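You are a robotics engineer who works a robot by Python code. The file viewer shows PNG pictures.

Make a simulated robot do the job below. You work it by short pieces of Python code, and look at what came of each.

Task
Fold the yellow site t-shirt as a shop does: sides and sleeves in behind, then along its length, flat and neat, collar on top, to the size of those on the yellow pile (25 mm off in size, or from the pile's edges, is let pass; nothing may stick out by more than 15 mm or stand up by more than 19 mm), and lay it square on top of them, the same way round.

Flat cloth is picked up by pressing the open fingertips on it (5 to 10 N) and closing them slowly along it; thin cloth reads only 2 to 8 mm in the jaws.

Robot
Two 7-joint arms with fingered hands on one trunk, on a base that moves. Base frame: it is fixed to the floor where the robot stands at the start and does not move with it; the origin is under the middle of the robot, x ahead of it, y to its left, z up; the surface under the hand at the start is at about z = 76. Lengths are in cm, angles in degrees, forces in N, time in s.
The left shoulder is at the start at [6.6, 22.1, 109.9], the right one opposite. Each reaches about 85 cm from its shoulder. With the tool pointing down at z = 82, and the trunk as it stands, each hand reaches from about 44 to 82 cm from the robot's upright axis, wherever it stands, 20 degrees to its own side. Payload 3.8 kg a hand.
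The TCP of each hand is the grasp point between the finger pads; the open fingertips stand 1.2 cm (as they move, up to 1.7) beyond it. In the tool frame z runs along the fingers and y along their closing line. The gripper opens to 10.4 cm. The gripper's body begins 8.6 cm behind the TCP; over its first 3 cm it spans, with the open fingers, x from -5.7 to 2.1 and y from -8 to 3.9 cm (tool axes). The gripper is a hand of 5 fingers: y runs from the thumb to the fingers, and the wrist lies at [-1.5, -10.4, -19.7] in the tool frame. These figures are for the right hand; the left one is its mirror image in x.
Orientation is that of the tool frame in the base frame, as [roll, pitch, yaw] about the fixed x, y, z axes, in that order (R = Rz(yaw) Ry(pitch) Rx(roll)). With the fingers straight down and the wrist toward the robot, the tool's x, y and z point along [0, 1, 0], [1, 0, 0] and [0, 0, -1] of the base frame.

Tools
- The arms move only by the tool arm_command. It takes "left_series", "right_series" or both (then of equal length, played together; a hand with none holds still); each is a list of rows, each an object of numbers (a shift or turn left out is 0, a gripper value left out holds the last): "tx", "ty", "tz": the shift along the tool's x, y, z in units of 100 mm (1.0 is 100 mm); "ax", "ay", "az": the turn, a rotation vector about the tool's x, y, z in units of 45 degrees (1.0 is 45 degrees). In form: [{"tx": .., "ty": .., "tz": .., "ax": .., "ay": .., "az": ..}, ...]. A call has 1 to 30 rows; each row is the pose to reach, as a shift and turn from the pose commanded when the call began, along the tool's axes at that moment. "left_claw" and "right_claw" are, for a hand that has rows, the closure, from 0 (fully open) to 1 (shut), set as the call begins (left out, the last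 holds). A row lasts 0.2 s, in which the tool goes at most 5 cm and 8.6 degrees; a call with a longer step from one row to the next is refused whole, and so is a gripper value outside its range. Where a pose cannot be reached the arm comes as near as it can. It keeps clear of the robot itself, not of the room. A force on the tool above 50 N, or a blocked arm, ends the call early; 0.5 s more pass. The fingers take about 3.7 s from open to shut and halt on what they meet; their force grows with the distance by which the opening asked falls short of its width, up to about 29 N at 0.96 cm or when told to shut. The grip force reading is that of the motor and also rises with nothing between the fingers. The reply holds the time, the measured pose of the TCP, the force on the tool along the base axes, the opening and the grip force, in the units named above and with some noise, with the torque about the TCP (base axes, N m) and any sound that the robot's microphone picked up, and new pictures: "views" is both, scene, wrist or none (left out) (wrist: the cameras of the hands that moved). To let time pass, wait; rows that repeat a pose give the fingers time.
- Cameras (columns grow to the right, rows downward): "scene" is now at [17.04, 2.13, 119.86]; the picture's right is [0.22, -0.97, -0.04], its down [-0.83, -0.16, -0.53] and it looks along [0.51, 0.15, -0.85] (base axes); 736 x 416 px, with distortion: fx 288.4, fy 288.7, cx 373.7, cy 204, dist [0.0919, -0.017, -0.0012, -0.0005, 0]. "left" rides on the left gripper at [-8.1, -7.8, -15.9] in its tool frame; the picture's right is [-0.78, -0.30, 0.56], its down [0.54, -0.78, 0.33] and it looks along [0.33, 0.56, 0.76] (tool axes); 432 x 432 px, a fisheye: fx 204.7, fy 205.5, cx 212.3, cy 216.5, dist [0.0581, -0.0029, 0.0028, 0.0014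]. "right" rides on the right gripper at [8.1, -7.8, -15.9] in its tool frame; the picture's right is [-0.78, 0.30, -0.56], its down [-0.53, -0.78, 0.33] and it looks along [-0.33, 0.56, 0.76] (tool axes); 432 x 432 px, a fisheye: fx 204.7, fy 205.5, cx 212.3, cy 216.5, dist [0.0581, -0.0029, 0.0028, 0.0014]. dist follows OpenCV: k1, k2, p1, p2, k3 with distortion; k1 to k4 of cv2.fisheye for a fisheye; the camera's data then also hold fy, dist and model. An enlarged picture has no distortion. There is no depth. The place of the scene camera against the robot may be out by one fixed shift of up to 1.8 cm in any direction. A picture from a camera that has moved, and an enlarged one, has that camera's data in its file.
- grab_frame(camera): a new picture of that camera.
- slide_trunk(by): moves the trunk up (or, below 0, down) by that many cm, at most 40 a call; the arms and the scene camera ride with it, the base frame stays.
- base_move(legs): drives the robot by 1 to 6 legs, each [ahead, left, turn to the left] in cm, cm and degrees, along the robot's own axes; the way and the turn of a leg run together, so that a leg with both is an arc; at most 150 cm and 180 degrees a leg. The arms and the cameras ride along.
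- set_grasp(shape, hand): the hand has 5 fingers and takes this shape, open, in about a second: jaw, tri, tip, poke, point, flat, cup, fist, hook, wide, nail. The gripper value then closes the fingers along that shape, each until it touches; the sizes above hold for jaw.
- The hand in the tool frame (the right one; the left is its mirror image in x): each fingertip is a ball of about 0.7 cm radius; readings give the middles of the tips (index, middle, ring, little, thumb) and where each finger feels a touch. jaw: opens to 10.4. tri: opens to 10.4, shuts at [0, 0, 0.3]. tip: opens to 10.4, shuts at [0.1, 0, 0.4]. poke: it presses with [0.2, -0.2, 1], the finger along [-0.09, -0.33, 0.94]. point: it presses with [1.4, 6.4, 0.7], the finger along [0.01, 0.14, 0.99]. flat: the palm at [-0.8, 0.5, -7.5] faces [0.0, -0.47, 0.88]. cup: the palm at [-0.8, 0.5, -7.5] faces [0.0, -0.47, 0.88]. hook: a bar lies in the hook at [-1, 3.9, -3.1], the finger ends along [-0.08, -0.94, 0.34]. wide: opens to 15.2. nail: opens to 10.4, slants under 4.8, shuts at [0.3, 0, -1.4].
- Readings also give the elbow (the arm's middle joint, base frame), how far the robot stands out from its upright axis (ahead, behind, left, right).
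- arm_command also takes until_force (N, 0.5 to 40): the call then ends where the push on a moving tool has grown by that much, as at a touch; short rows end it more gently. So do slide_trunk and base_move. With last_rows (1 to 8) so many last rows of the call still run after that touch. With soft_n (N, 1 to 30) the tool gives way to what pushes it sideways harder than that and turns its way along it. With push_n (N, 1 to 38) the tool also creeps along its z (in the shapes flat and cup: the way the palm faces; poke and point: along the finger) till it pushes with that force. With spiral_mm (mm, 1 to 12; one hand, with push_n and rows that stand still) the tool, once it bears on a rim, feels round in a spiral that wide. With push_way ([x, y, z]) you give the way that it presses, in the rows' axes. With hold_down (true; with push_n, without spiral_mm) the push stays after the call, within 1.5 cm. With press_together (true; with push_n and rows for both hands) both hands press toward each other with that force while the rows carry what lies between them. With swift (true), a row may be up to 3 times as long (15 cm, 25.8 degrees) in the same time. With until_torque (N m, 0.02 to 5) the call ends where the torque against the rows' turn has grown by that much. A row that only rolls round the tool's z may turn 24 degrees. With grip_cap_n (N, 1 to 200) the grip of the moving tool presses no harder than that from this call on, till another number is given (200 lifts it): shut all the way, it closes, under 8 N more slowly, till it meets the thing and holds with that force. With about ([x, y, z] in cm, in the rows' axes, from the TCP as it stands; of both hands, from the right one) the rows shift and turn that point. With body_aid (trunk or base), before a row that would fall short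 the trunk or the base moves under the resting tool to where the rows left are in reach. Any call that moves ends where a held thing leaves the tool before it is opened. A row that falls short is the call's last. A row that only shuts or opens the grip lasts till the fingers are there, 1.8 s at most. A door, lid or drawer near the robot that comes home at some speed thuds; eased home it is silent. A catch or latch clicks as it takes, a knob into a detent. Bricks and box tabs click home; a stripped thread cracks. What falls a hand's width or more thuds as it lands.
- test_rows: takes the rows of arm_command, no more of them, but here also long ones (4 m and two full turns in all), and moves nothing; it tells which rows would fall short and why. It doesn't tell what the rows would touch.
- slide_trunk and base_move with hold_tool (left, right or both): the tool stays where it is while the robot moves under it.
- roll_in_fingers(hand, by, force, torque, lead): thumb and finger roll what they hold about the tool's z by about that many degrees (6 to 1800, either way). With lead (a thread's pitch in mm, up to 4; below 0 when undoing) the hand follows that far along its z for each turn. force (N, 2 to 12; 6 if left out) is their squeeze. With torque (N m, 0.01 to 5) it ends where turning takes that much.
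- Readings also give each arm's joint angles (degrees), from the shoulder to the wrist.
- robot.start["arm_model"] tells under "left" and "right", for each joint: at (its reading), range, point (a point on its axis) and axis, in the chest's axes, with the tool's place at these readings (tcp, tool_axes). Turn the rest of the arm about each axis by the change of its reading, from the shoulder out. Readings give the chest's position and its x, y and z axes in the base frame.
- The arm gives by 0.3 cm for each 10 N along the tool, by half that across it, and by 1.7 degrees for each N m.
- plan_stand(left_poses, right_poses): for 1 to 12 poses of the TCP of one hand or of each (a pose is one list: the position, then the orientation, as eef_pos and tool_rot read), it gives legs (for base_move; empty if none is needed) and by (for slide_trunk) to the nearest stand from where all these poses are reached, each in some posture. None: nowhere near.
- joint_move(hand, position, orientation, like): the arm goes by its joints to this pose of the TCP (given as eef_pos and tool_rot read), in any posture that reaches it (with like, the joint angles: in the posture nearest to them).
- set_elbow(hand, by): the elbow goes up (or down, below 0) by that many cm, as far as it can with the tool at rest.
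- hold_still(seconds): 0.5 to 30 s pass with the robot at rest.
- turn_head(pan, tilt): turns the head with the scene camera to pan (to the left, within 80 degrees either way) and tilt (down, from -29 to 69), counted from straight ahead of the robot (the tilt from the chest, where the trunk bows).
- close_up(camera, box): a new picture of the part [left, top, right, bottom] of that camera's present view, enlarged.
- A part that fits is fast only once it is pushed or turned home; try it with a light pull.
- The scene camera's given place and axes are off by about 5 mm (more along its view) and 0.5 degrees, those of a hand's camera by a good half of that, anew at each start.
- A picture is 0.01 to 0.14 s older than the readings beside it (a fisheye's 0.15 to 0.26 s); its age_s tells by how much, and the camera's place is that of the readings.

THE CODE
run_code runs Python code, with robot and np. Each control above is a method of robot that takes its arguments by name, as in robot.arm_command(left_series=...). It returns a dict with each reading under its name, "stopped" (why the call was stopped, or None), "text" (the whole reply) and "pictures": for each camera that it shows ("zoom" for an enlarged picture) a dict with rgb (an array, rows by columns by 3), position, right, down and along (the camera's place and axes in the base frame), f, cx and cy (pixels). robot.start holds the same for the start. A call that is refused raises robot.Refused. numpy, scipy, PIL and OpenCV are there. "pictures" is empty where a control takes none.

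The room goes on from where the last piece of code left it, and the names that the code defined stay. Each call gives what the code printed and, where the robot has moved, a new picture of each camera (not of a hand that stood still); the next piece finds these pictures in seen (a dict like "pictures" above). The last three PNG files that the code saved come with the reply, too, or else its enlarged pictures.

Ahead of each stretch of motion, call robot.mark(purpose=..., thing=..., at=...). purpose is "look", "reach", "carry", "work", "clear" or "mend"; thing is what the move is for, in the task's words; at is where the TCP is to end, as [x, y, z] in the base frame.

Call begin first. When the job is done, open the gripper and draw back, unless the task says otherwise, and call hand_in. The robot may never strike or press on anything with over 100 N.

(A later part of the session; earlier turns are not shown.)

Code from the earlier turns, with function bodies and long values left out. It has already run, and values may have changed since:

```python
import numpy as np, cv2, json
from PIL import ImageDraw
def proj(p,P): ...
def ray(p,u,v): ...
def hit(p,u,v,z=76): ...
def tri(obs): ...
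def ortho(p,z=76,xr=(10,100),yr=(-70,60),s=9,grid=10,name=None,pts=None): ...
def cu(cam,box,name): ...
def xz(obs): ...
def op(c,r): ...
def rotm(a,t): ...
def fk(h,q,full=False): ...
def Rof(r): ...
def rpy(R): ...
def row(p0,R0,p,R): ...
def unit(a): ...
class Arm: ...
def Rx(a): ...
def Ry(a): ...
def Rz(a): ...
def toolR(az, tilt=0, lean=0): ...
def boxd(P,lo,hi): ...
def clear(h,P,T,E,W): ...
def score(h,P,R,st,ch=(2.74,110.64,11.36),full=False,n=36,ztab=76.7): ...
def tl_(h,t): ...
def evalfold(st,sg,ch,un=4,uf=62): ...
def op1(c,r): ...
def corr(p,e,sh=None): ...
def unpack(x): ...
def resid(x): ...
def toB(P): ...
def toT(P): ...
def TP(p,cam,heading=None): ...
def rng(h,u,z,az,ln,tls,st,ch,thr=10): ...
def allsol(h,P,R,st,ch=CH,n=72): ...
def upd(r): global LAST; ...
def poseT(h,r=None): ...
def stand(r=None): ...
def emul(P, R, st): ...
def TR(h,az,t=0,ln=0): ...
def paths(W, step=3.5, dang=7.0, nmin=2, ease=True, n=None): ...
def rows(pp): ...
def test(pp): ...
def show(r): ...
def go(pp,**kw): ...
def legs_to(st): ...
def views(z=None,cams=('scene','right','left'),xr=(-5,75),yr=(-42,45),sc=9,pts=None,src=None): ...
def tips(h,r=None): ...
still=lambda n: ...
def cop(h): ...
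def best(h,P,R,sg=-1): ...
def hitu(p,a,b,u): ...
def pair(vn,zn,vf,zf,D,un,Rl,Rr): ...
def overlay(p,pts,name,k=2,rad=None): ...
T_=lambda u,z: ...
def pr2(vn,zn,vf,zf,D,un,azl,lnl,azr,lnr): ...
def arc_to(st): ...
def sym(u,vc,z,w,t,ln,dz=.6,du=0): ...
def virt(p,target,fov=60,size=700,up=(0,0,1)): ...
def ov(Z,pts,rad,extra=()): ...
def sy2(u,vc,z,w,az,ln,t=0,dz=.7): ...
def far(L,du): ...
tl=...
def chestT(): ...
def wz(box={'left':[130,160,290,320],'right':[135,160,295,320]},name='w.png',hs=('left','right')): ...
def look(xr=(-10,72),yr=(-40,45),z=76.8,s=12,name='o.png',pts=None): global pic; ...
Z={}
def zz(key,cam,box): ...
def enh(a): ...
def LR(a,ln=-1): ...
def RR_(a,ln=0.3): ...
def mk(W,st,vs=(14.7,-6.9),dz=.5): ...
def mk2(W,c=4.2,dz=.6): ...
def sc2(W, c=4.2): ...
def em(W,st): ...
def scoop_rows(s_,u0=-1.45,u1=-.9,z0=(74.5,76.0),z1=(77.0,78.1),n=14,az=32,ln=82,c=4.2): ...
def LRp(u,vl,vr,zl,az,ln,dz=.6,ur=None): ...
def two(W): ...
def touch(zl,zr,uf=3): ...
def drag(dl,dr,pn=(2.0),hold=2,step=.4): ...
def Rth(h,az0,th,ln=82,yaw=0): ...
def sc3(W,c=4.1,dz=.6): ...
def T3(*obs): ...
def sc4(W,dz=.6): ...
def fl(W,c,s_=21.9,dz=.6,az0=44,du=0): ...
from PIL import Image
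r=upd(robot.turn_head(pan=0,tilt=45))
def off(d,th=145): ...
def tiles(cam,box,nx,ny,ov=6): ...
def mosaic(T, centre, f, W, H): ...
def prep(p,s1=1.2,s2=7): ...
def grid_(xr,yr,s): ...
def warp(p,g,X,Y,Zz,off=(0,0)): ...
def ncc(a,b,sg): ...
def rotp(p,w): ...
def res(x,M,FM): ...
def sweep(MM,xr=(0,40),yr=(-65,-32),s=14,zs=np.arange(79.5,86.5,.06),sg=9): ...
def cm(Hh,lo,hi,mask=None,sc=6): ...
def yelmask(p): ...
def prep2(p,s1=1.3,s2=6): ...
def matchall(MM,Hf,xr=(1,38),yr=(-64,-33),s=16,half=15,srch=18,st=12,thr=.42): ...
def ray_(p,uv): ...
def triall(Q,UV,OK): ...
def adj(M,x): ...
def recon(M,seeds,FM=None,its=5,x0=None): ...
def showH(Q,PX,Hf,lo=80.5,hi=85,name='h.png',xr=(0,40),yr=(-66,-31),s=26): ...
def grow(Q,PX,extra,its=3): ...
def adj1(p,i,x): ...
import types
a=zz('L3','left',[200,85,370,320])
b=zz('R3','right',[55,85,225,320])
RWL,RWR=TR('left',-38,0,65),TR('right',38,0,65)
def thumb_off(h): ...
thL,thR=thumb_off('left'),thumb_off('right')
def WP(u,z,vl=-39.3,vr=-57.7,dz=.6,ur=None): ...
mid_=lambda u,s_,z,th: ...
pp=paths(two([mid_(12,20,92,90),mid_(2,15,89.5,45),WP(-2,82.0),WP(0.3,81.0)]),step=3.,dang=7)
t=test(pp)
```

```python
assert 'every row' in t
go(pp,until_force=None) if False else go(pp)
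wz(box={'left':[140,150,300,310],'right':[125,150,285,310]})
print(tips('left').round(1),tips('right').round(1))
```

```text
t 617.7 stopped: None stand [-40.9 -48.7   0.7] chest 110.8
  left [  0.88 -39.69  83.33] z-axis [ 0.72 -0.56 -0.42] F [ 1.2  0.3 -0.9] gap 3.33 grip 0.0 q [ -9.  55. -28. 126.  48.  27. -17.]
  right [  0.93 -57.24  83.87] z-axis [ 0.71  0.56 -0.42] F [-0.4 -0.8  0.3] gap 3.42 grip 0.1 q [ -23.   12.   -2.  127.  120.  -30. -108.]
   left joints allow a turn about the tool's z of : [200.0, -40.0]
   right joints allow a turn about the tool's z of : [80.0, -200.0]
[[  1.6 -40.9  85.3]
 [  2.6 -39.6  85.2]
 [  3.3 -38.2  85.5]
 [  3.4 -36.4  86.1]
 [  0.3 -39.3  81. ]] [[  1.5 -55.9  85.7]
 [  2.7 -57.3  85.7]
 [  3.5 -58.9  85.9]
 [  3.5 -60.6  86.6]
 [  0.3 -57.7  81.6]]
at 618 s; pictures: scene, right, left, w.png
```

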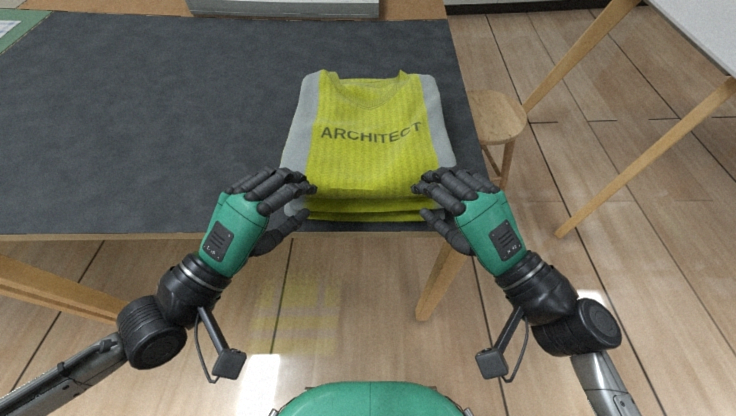

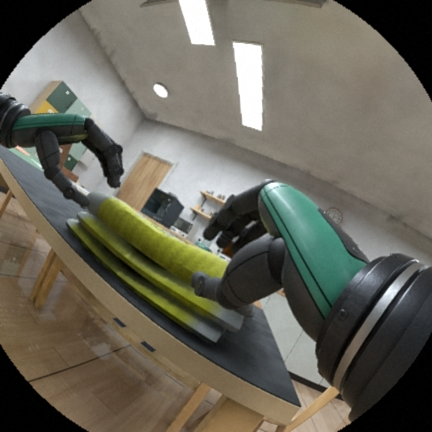

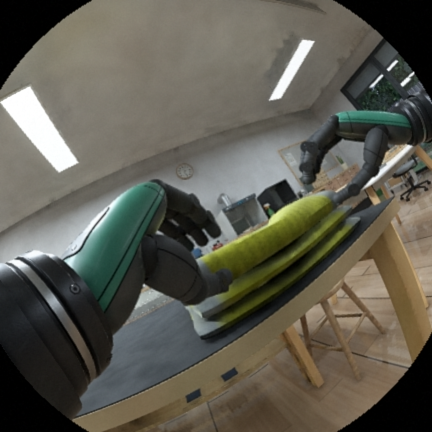

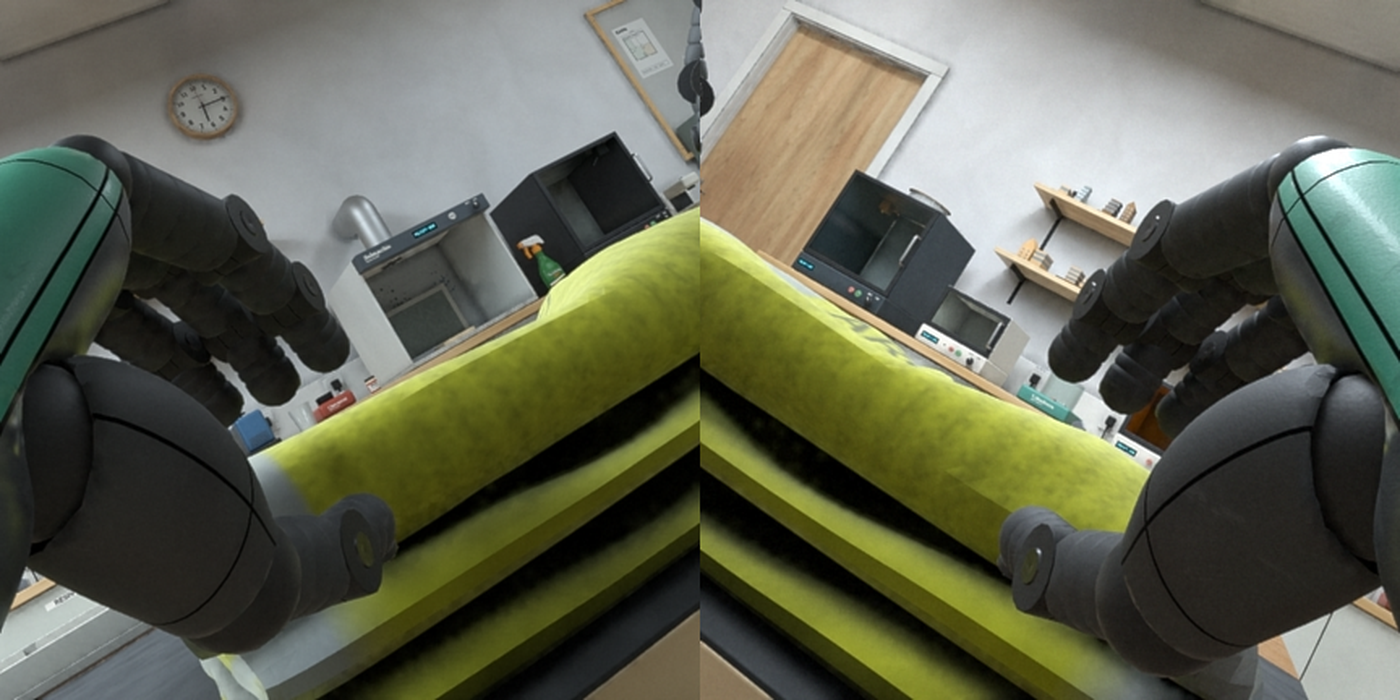

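```python
def front(p,u0=3.3,yr=(-66,-31),zr=(75,88),sc=42):
    ys=yr[1]-(np.arange(int((yr[1]-yr[0])*sc))+.5)/sc; zz_=zr[1]-(np.arange(int((zr[1]-zr[0])*sc))+.5)/sc
    Zg,Yg=np.meshgrid(zz_,ys,indexing='ij'); a,b,ok=proj(p,np.stack([np.full_like(Zg,u0),Yg,Zg],-1))
    o=cv2.remap(p['rgb'],a.astype('f4'),b.astype('f4'),cv2.INTER_CUBIC); o=(255*(o/255.)**.65).astype('u1'); im=Image.fromarray(o); d=ImageDraw.Draw(im,'RGBA')
    for z in np.arange(np.ceil(zr[0]),zr[1]): r_=(zr[1]-z)*sc; d.line([(0,r_),(im.width,r_)],fill=(255,0,0,80)); d.text((2,r_-11),'%g'%z,fill=(255,60,60,255))
    for y in np.arange(-65,yr[1],5): c=(yr[1]-y)*sc; d.line([(c,0),(c,im.height)],fill=(255,0,0,80)); d.text((c+2,2),'%g'%y,fill=(255,60,60,255))
    return np.array(im)
def fronts(u0=3.3):
    global FL,FR
    FL=mosaic(tiles('left',[175,180,375,345],2,2),[3,-46,81],1100,1800,1800); FR=mosaic(tiles('right',[55,180,255,345],2,2),[3,-51,81],1100,1800,1800)
    Image.fromarray(np.vstack([front(FL,u0),front(FR,u0)])).save('f.png'); print(FL['position'].round(1),FR['position'].round(1))
fronts()
```

```text
[-18.3 -35.2  82.8] [-18.  -61.5  83.9]
at 618 s; pictures: f.png
```

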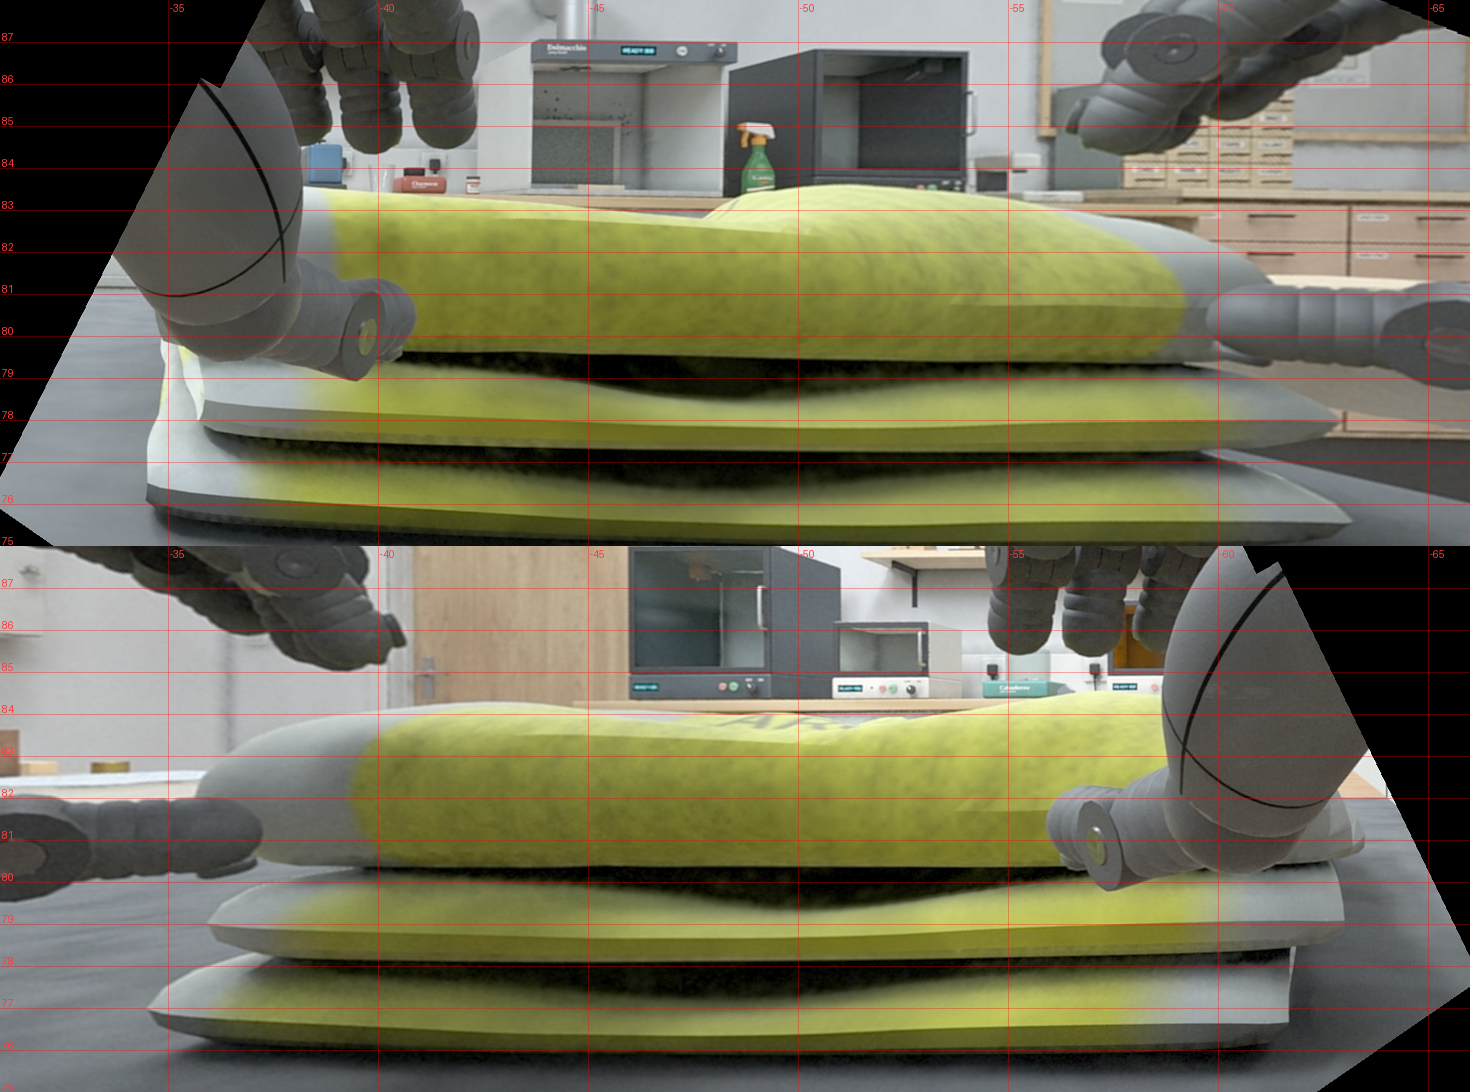

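```python
robot.mark(purpose='mend',thing='yellow site t-shirt',at=toB([5.4,-40,82.7]).tolist())
RWL,RWR=TR('left',-38,0,56),TR('right',38,0,56)
thL=np.array([0,-2.82,.32]); thR=np.array([0,-2.77,.28])
pp=paths(two([WP(1.2,80.75,dz=.7),WP(2.6,80.5,dz=.7),WP(4.3,80.45,dz=.7)]),step=.55,dang=3)
t=test(pp); print(t,len(pp['left'])); assert 'every row' in t
go(pp,left_claw=.625,right_claw=.625,until_force=3)
print(tips('left').round(1),tips('right').round(1))
wz(box={'left':[140,170,300,330],'right':[125,170,285,330]})
Image.fromarray(zz('S','scene',[250,60,486,240])).resize((1472,832),Image.LANCZOS).save('s.png')
```

```text
every row is in reach 11
t 620.4 stopped: None stand [-41.  -48.7   0.7] chest 110.79
  left [  5.28 -40.19  83.02] z-axis [ 0.65 -0.51 -0.56] F [ 1.   0.2 -0.6] gap 3.98 grip 0.1 q [ -2.  49. -25. 125.  55.   7. -20.]
  right [  5.32 -56.92  83.68] z-axis [ 0.65  0.51 -0.56] F [-0.6 -0.6  0.7] gap 3.98 grip 0.1 q [-10.  34. -13. 126. 107.  -9. -81.]
   left joints allow a turn about the tool's z of : [260.0, -30.0]
   right joints allow a turn about the tool's z of : [120.0, -290.0]
[[  6.3 -41.8  85. ]
 [  7.5 -40.4  85. ]
 [  8.2 -39.   85.3]
 [  8.4 -37.3  86.1]
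 [  4.3 -39.4  80.5]] [[  6.3 -55.4  85.7]
 [  7.5 -56.6  85.8]
 [  8.2 -58.2  85.9]
 [  8.4 -59.8  86.8]
 [  4.3 -57.7  81.3]]
at 620 s; pictures: scene, right, left, w.png, s.png
```

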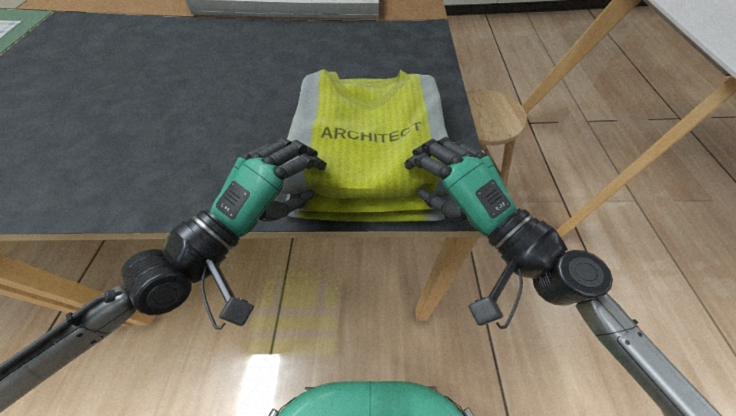

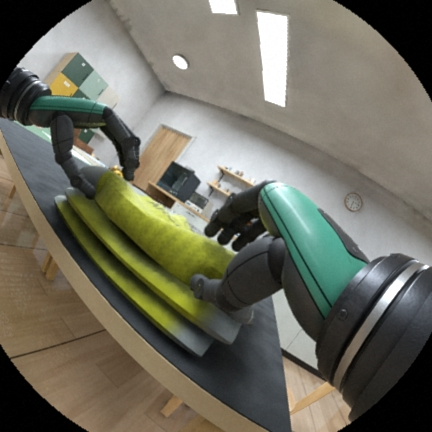

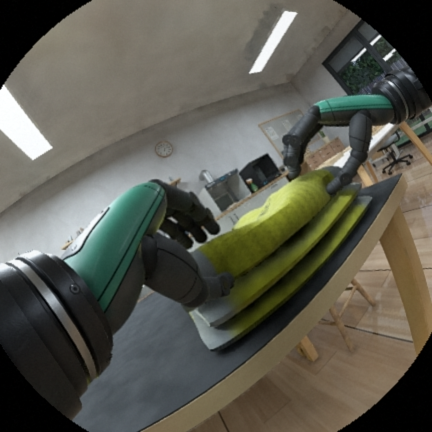

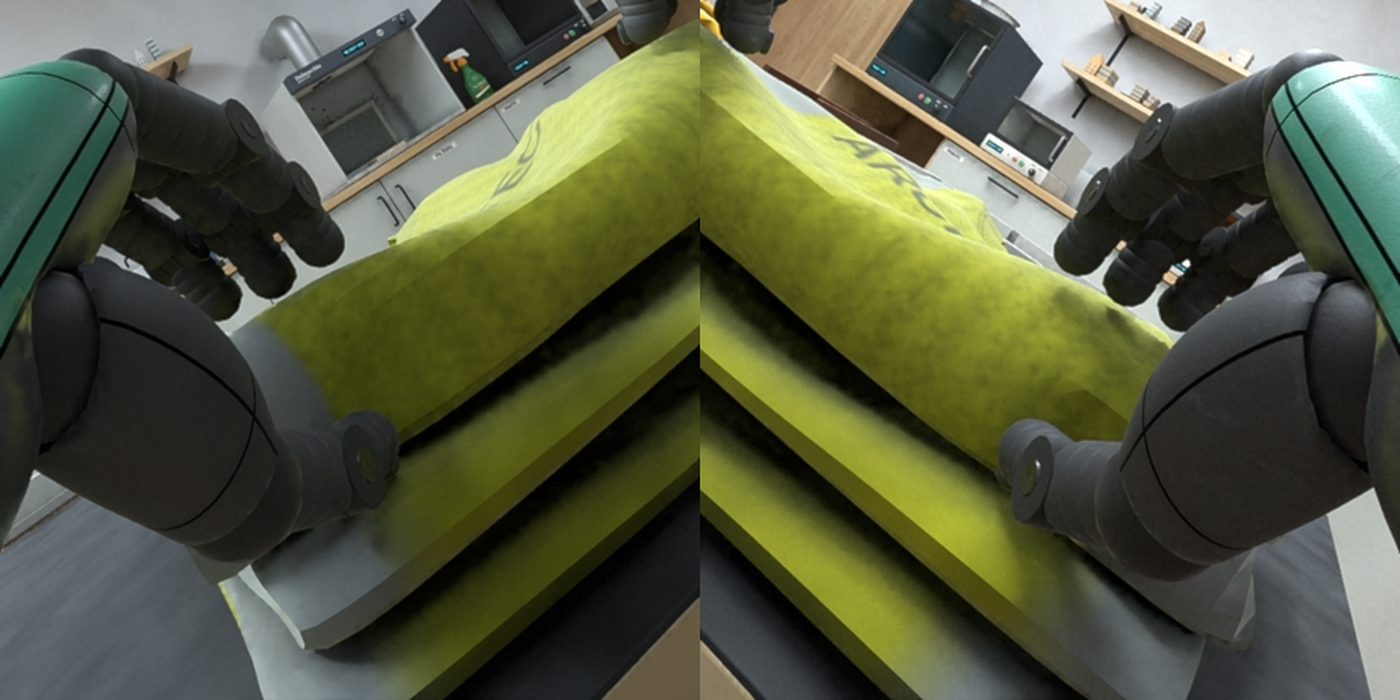

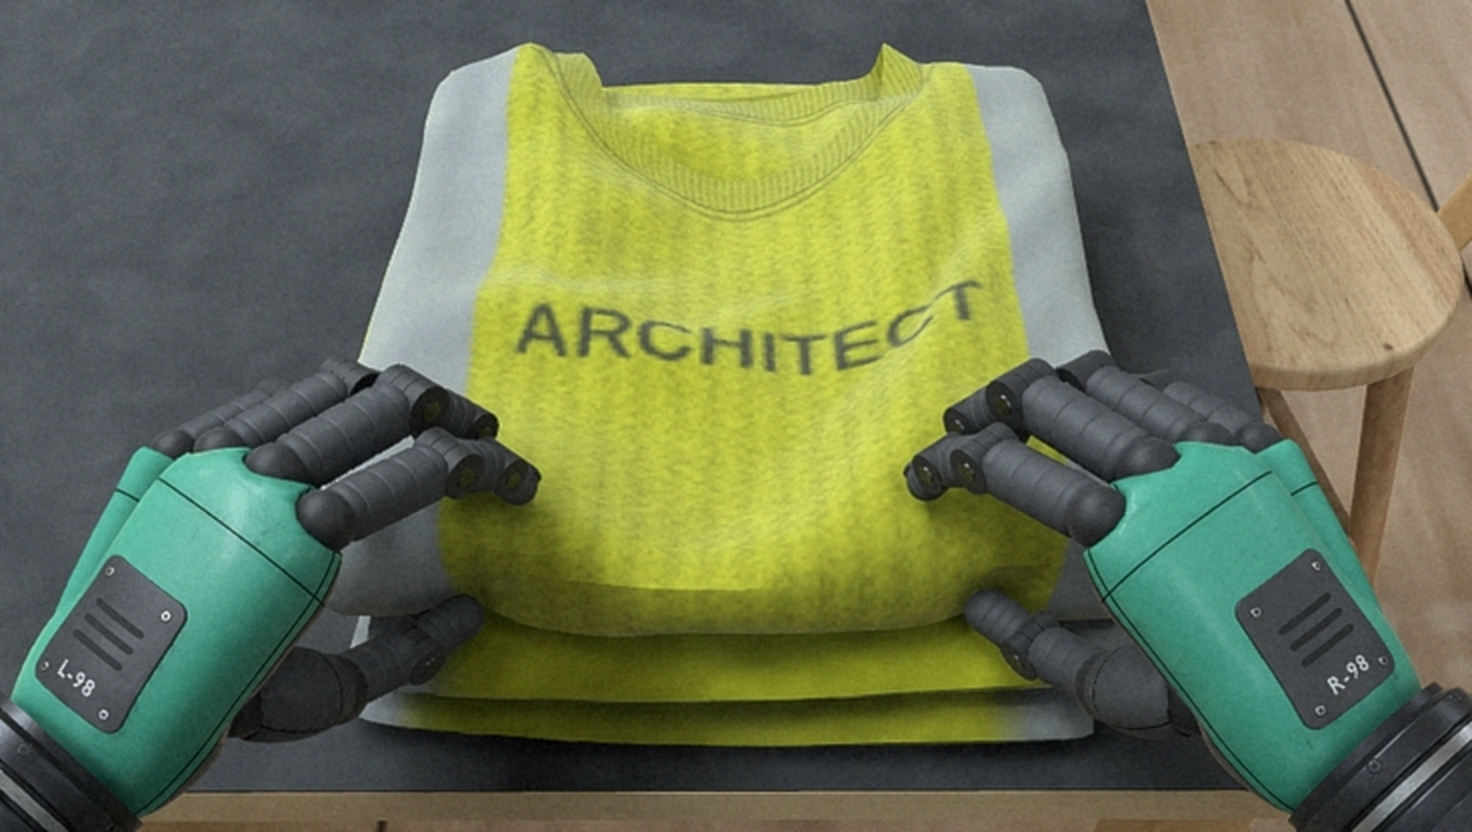

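```python
W={h:[(poseT(h)[0]+np.array([.3,0,-.55]),R)] for h,R in(('left',RWL),('right',RWR))}
pp=paths(W,n=6); pp={h:[poseT(h)]+w+[w[-1]]*2 for h,w in pp.items()}
go(pp,left_claw=1,right_claw=1,grip_cap_n=8)
print(tips('left').round(1),tips('right').round(1))
wz(box={'left':[140,170,300,330],'right':[125,170,285,330]})
Image.fromarray(zz('S0','scene',[250,60,486,240])).resize((1472,832),Image.LANCZOS).save('s.png')
```

```text
t 624.4 stopped: None stand [-41.  -48.7   0.7] chest 110.84
  left [  5.49 -40.17  82.55] z-axis [ 0.65 -0.51 -0.56] F [ 0.6 -0.1  0.6] gap 0.0 grip 8.2 q [ -2.  48. -25. 124.  55.   7. -20.]
  right [  5.53 -56.89  83.18] z-axis [ 0.65  0.51 -0.56] F [-0.7 -0.5  1.5] gap 0.0 grip 7.4 q [ -9.  33. -13. 125. 109. -10. -84.]
   left_mean force : [0.68, -0.29, 0.67]
   right_mean force : [-0.58, -0.34, 1.44]
   left joints allow a turn about the tool's z of : [260.0, -30.0]
   right joints allow a turn about the tool's z of : [120.0, -290.0]
[[  5.7 -41.   82.7]
 [  6.7 -39.6  82.7]
 [  7.4 -38.1  82.6]
 [  7.4 -36.3  83.4]
 [  5.1 -39.9  81.2]] [[  5.6 -56.1  83.2]
 [  6.7 -57.4  83.1]
 [  7.3 -59.1  83.1]
 [  7.5 -60.7  84. ]
 [  5.3 -57.1  82. ]]
at 627 s; pictures: scene, right, left, w.png, s.png
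```

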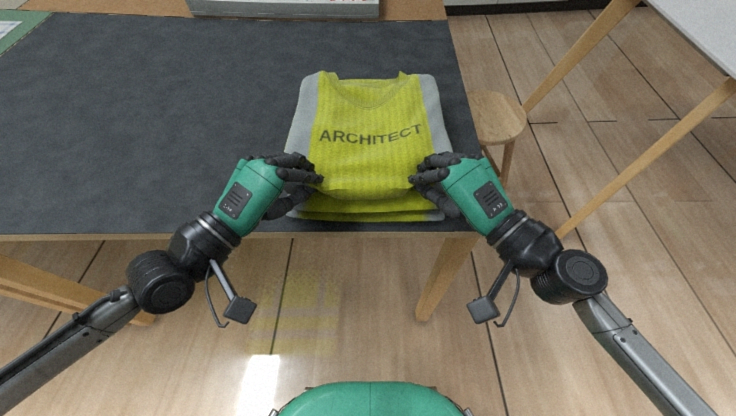

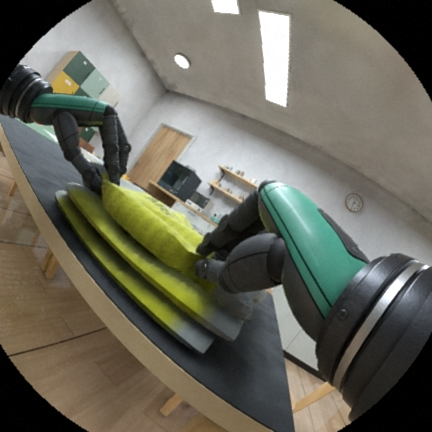

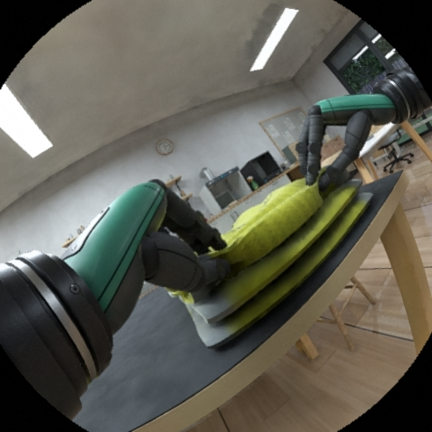

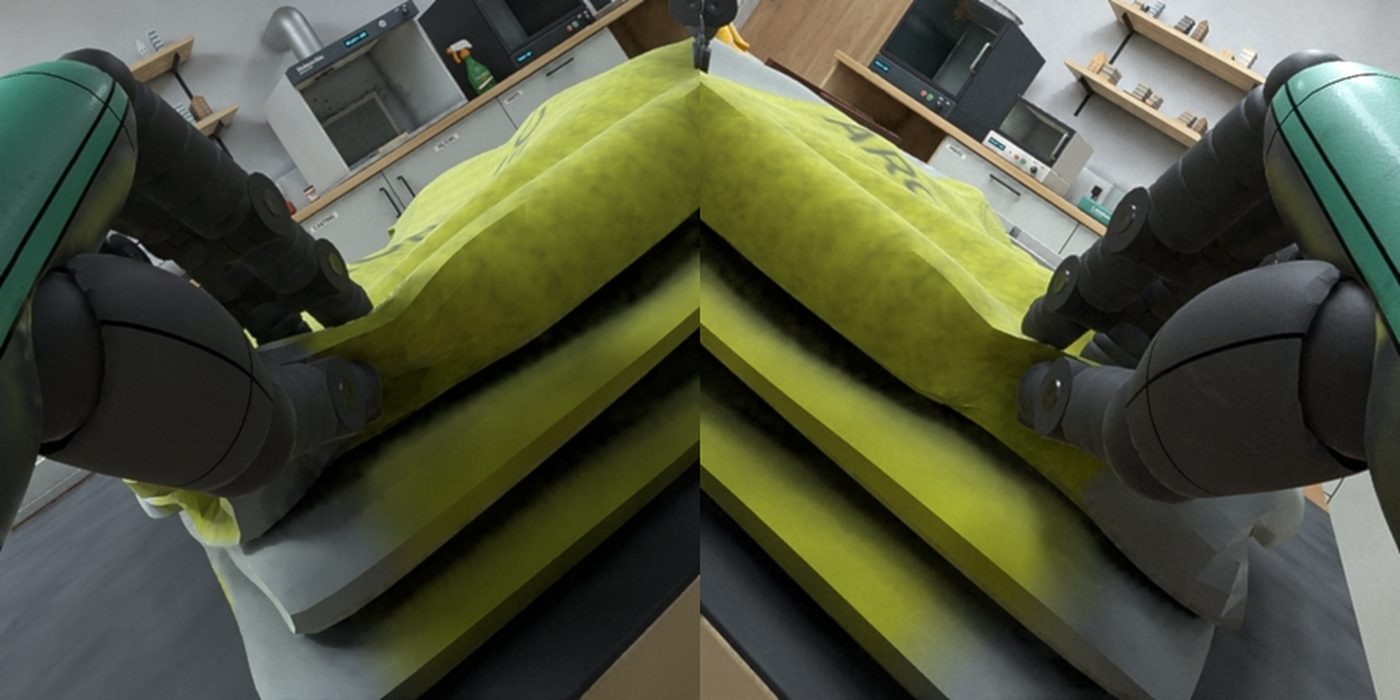

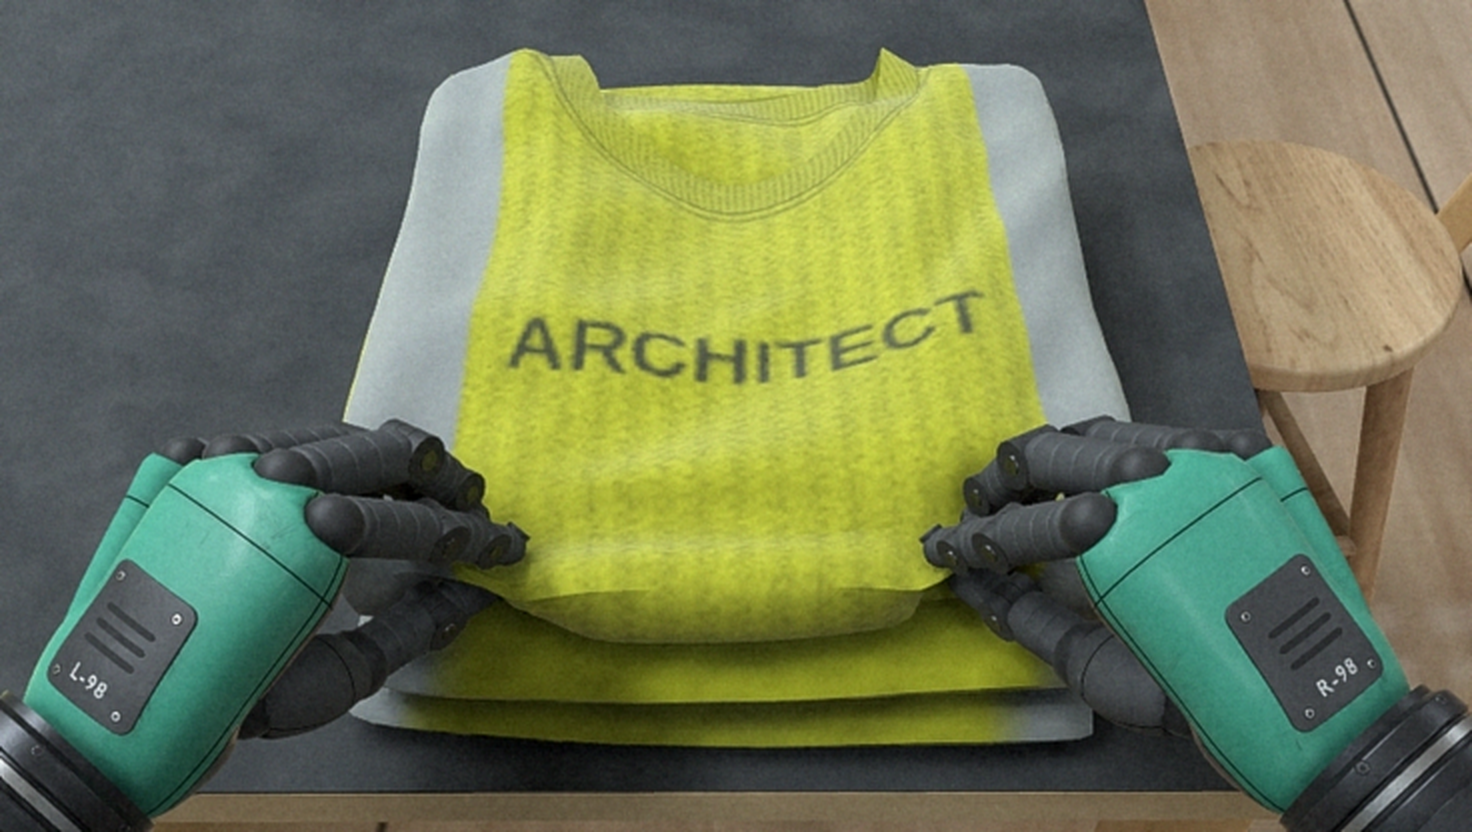

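```python
robot.mark(purpose='mend',thing='yellow site t-shirt',at=toB([2.5,-40.1,82.9]).tolist())
P0L,P0R=poseT('left')[0].copy(),poseT('right')[0].copy()
W={h:[(poseT(h)[0]+np.array([-.6,0,.35]),R),(poseT(h)[0]+np.array([-3,0,.35]),R)] for h,R in(('left',RWL),('right',RWR))}
pp=paths(W,step=.5); t=test(pp); assert 'every row' in t,t
go(pp)
wz(box={'left':[140,170,300,330],'right':[125,170,285,330]})
Image.fromarray(zz('S1','scene',[250,60,486,240])).resize((1472,832),Image.LANCZOS).save('s.png')
Image.fromarray(np.hstack([np.array(ortho(Z[k_],z=82,xr=(-3,42),yr=(-66,-31),s=20,grid=5)) for k_ in('S0','S1')])).save('o.png')
```

```text
t 628.8 stopped: None stand [-41.  -48.7   0.7] chest 110.84
  left [  2.55 -40.14  82.86] z-axis [ 0.65 -0.51 -0.56] F [ 1.8 -0.5 -0.9] gap 0.0 grip 7.9 q [ -9.  50. -22. 128.  54.   9. -21.]
  right [  2.6  -56.95  83.41] z-axis [ 0.65  0.51 -0.56] F [ 0.3 -0.7  0.3] gap 0.0 grip 8.1 q [-17.  31. -10. 130. 108. -11. -86.]
   left joints allow a turn about the tool's z of : [260.0, -30.0]
   right joints allow a turn about the tool's z of : [100.0, -290.0]
at 629 s; pictures: scene, right, left, w.png, s.png, o.png
```

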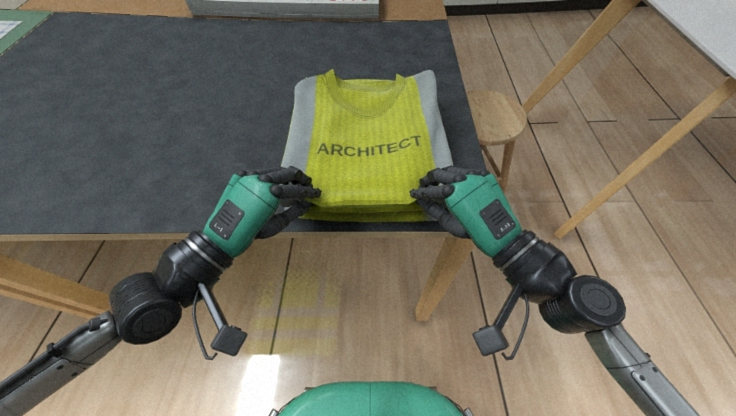

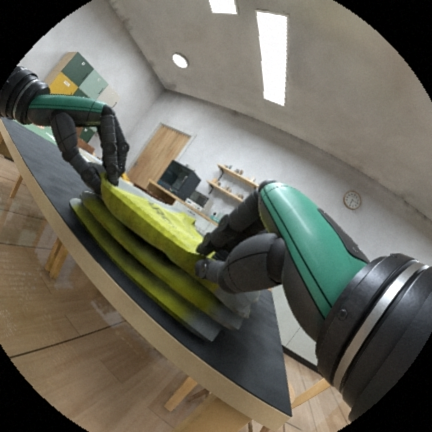

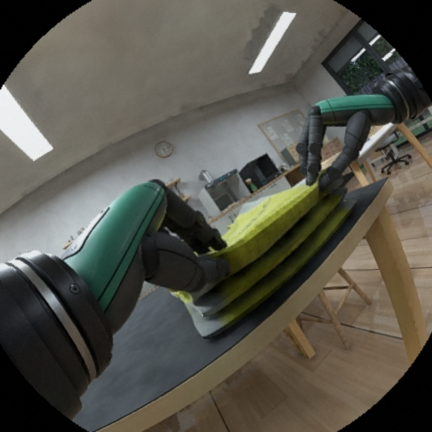

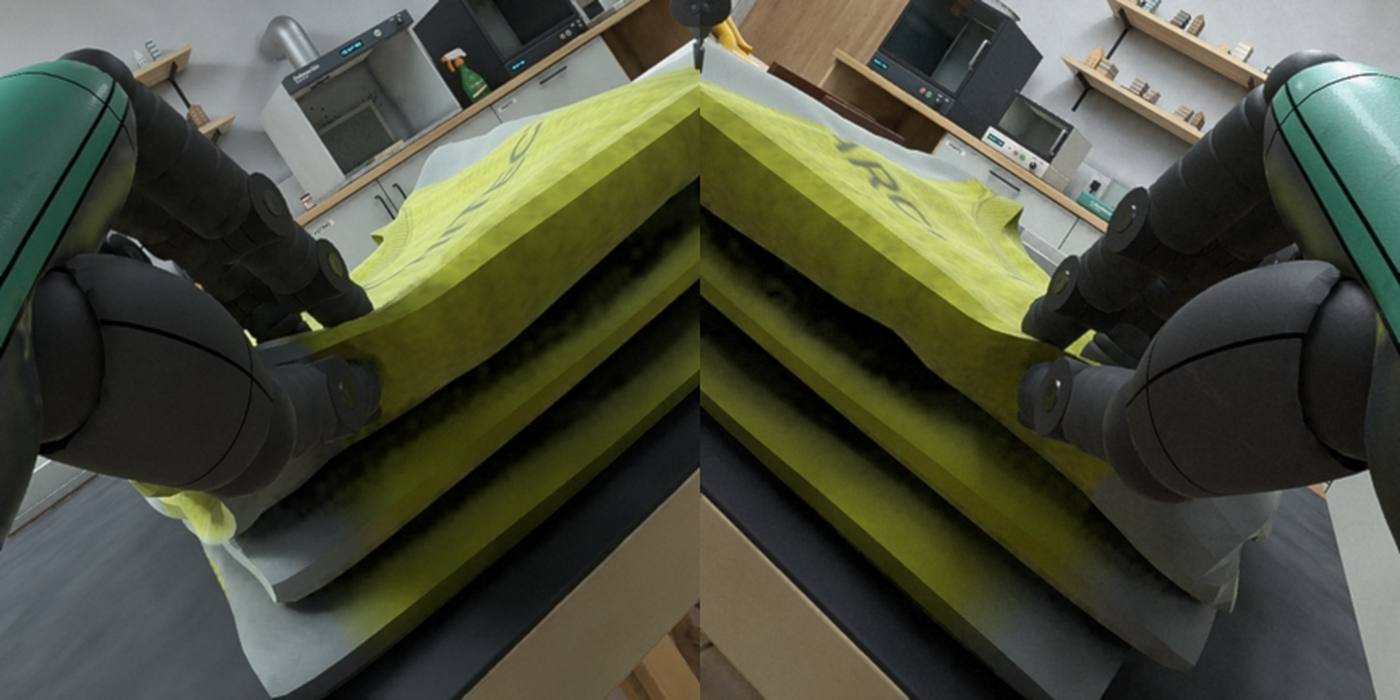

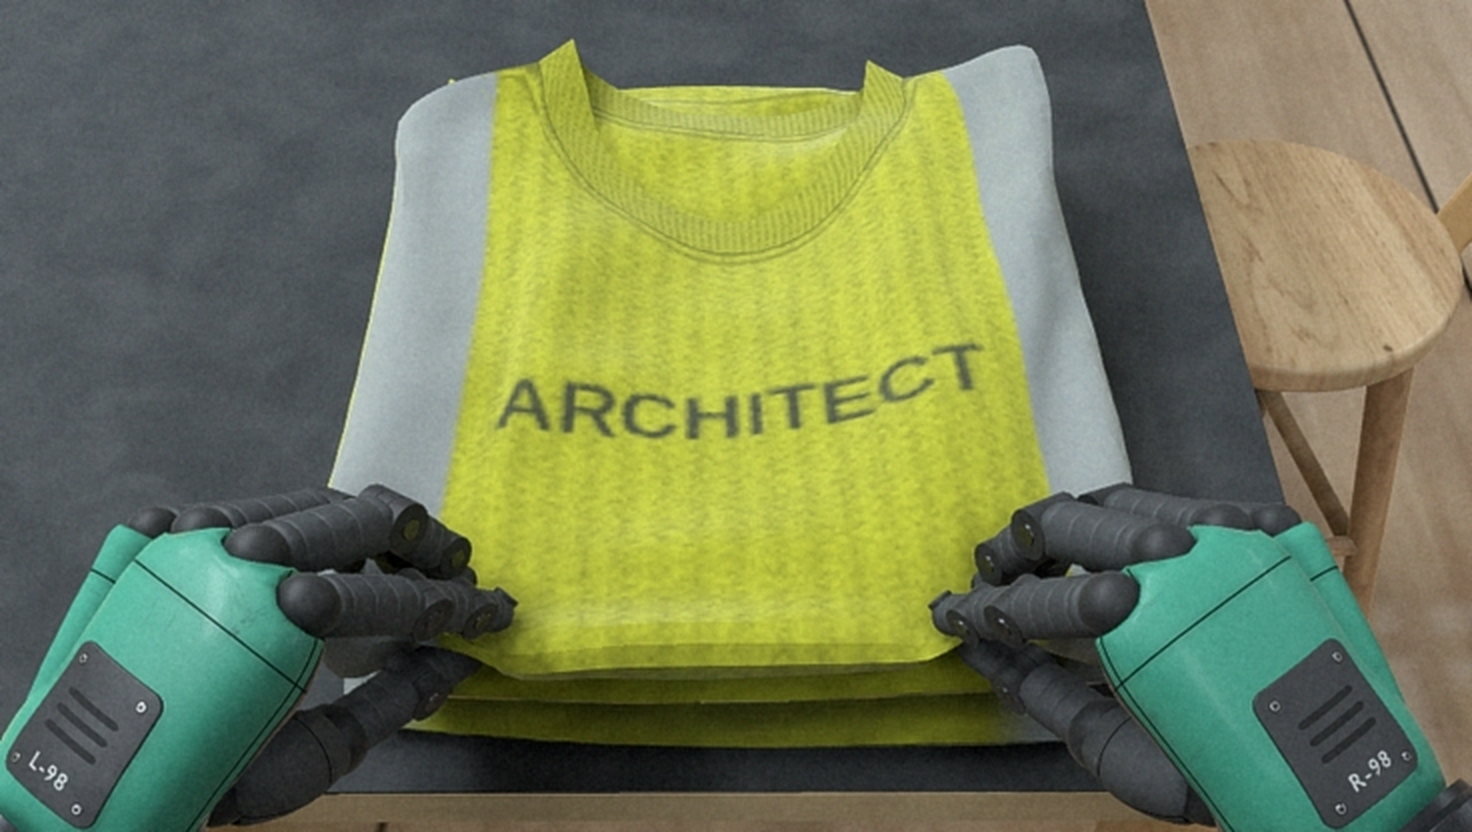

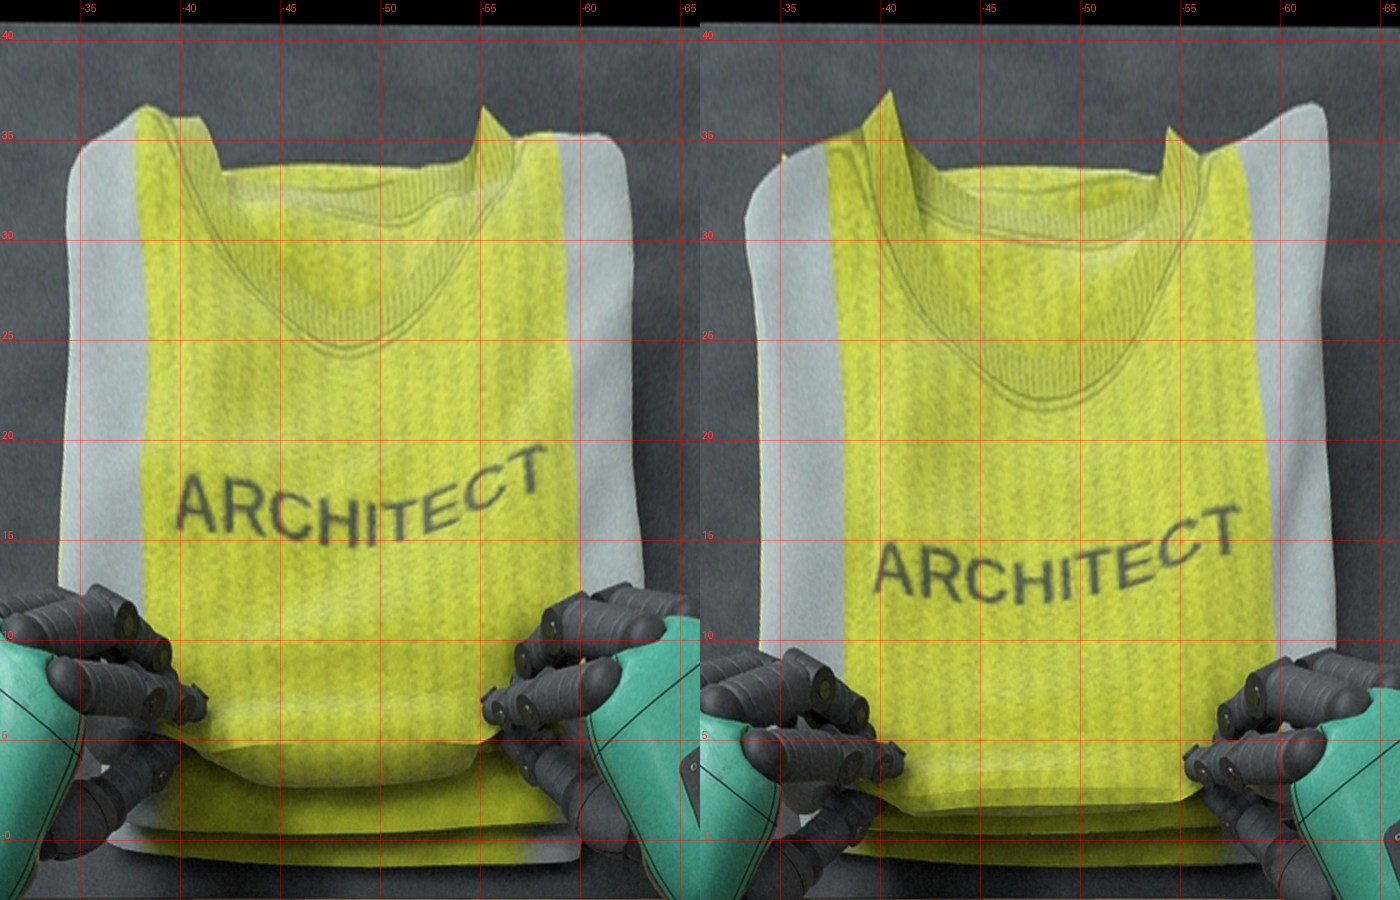

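```python
robot.mark(purpose='mend',thing='yellow site t-shirt',at=toB([1.0,-40.1,82.9]).tolist())
W={h:[(poseT(h)[0]+np.array([-1.5,0,0]),R)] for h,R in(('left',RWL),('right',RWR))}
pp=paths(W,step=.5); t=test(pp); assert 'every row' in t,t
go(pp)
wz(box={'left':[140,170,300,330],'right':[125,170,285,330]})
Image.fromarray(zz('S2','scene',[250,60,486,240])).resize((1472,832),Image.LANCZOS).save('s.png')
Image.fromarray(np.hstack([np.array(ortho(Z[k_],z=82,xr=(-3,42),yr=(-66,-31),s=20,grid=5)) for k_ in('S1','S2')])).save('o.png')
```

```text
t 630.3 stopped: None stand [-41.  -48.7   0.7] chest 110.84
  left [  1.12 -40.15  82.84] z-axis [ 0.65 -0.51 -0.56] F [ 1.7 -0.2 -0.6] gap 0.0 grip 8.3 q [-13.  50. -21. 130.  53.  10. -22.]
  right [  1.11 -56.9   83.48] z-axis [ 0.66  0.51 -0.55] F [ 0.4 -0.4  0.4] gap 0.0 grip 7.6 q [-21.  28.  -8. 132. 109. -14. -89.]
   left joints allow a turn about the tool's z of : [260.0, -40.0]
   right joints allow a turn about the tool's z of : [100.0, -290.0]
at 631 s; pictures: scene, right, left, w.png, s.png, o.png
```

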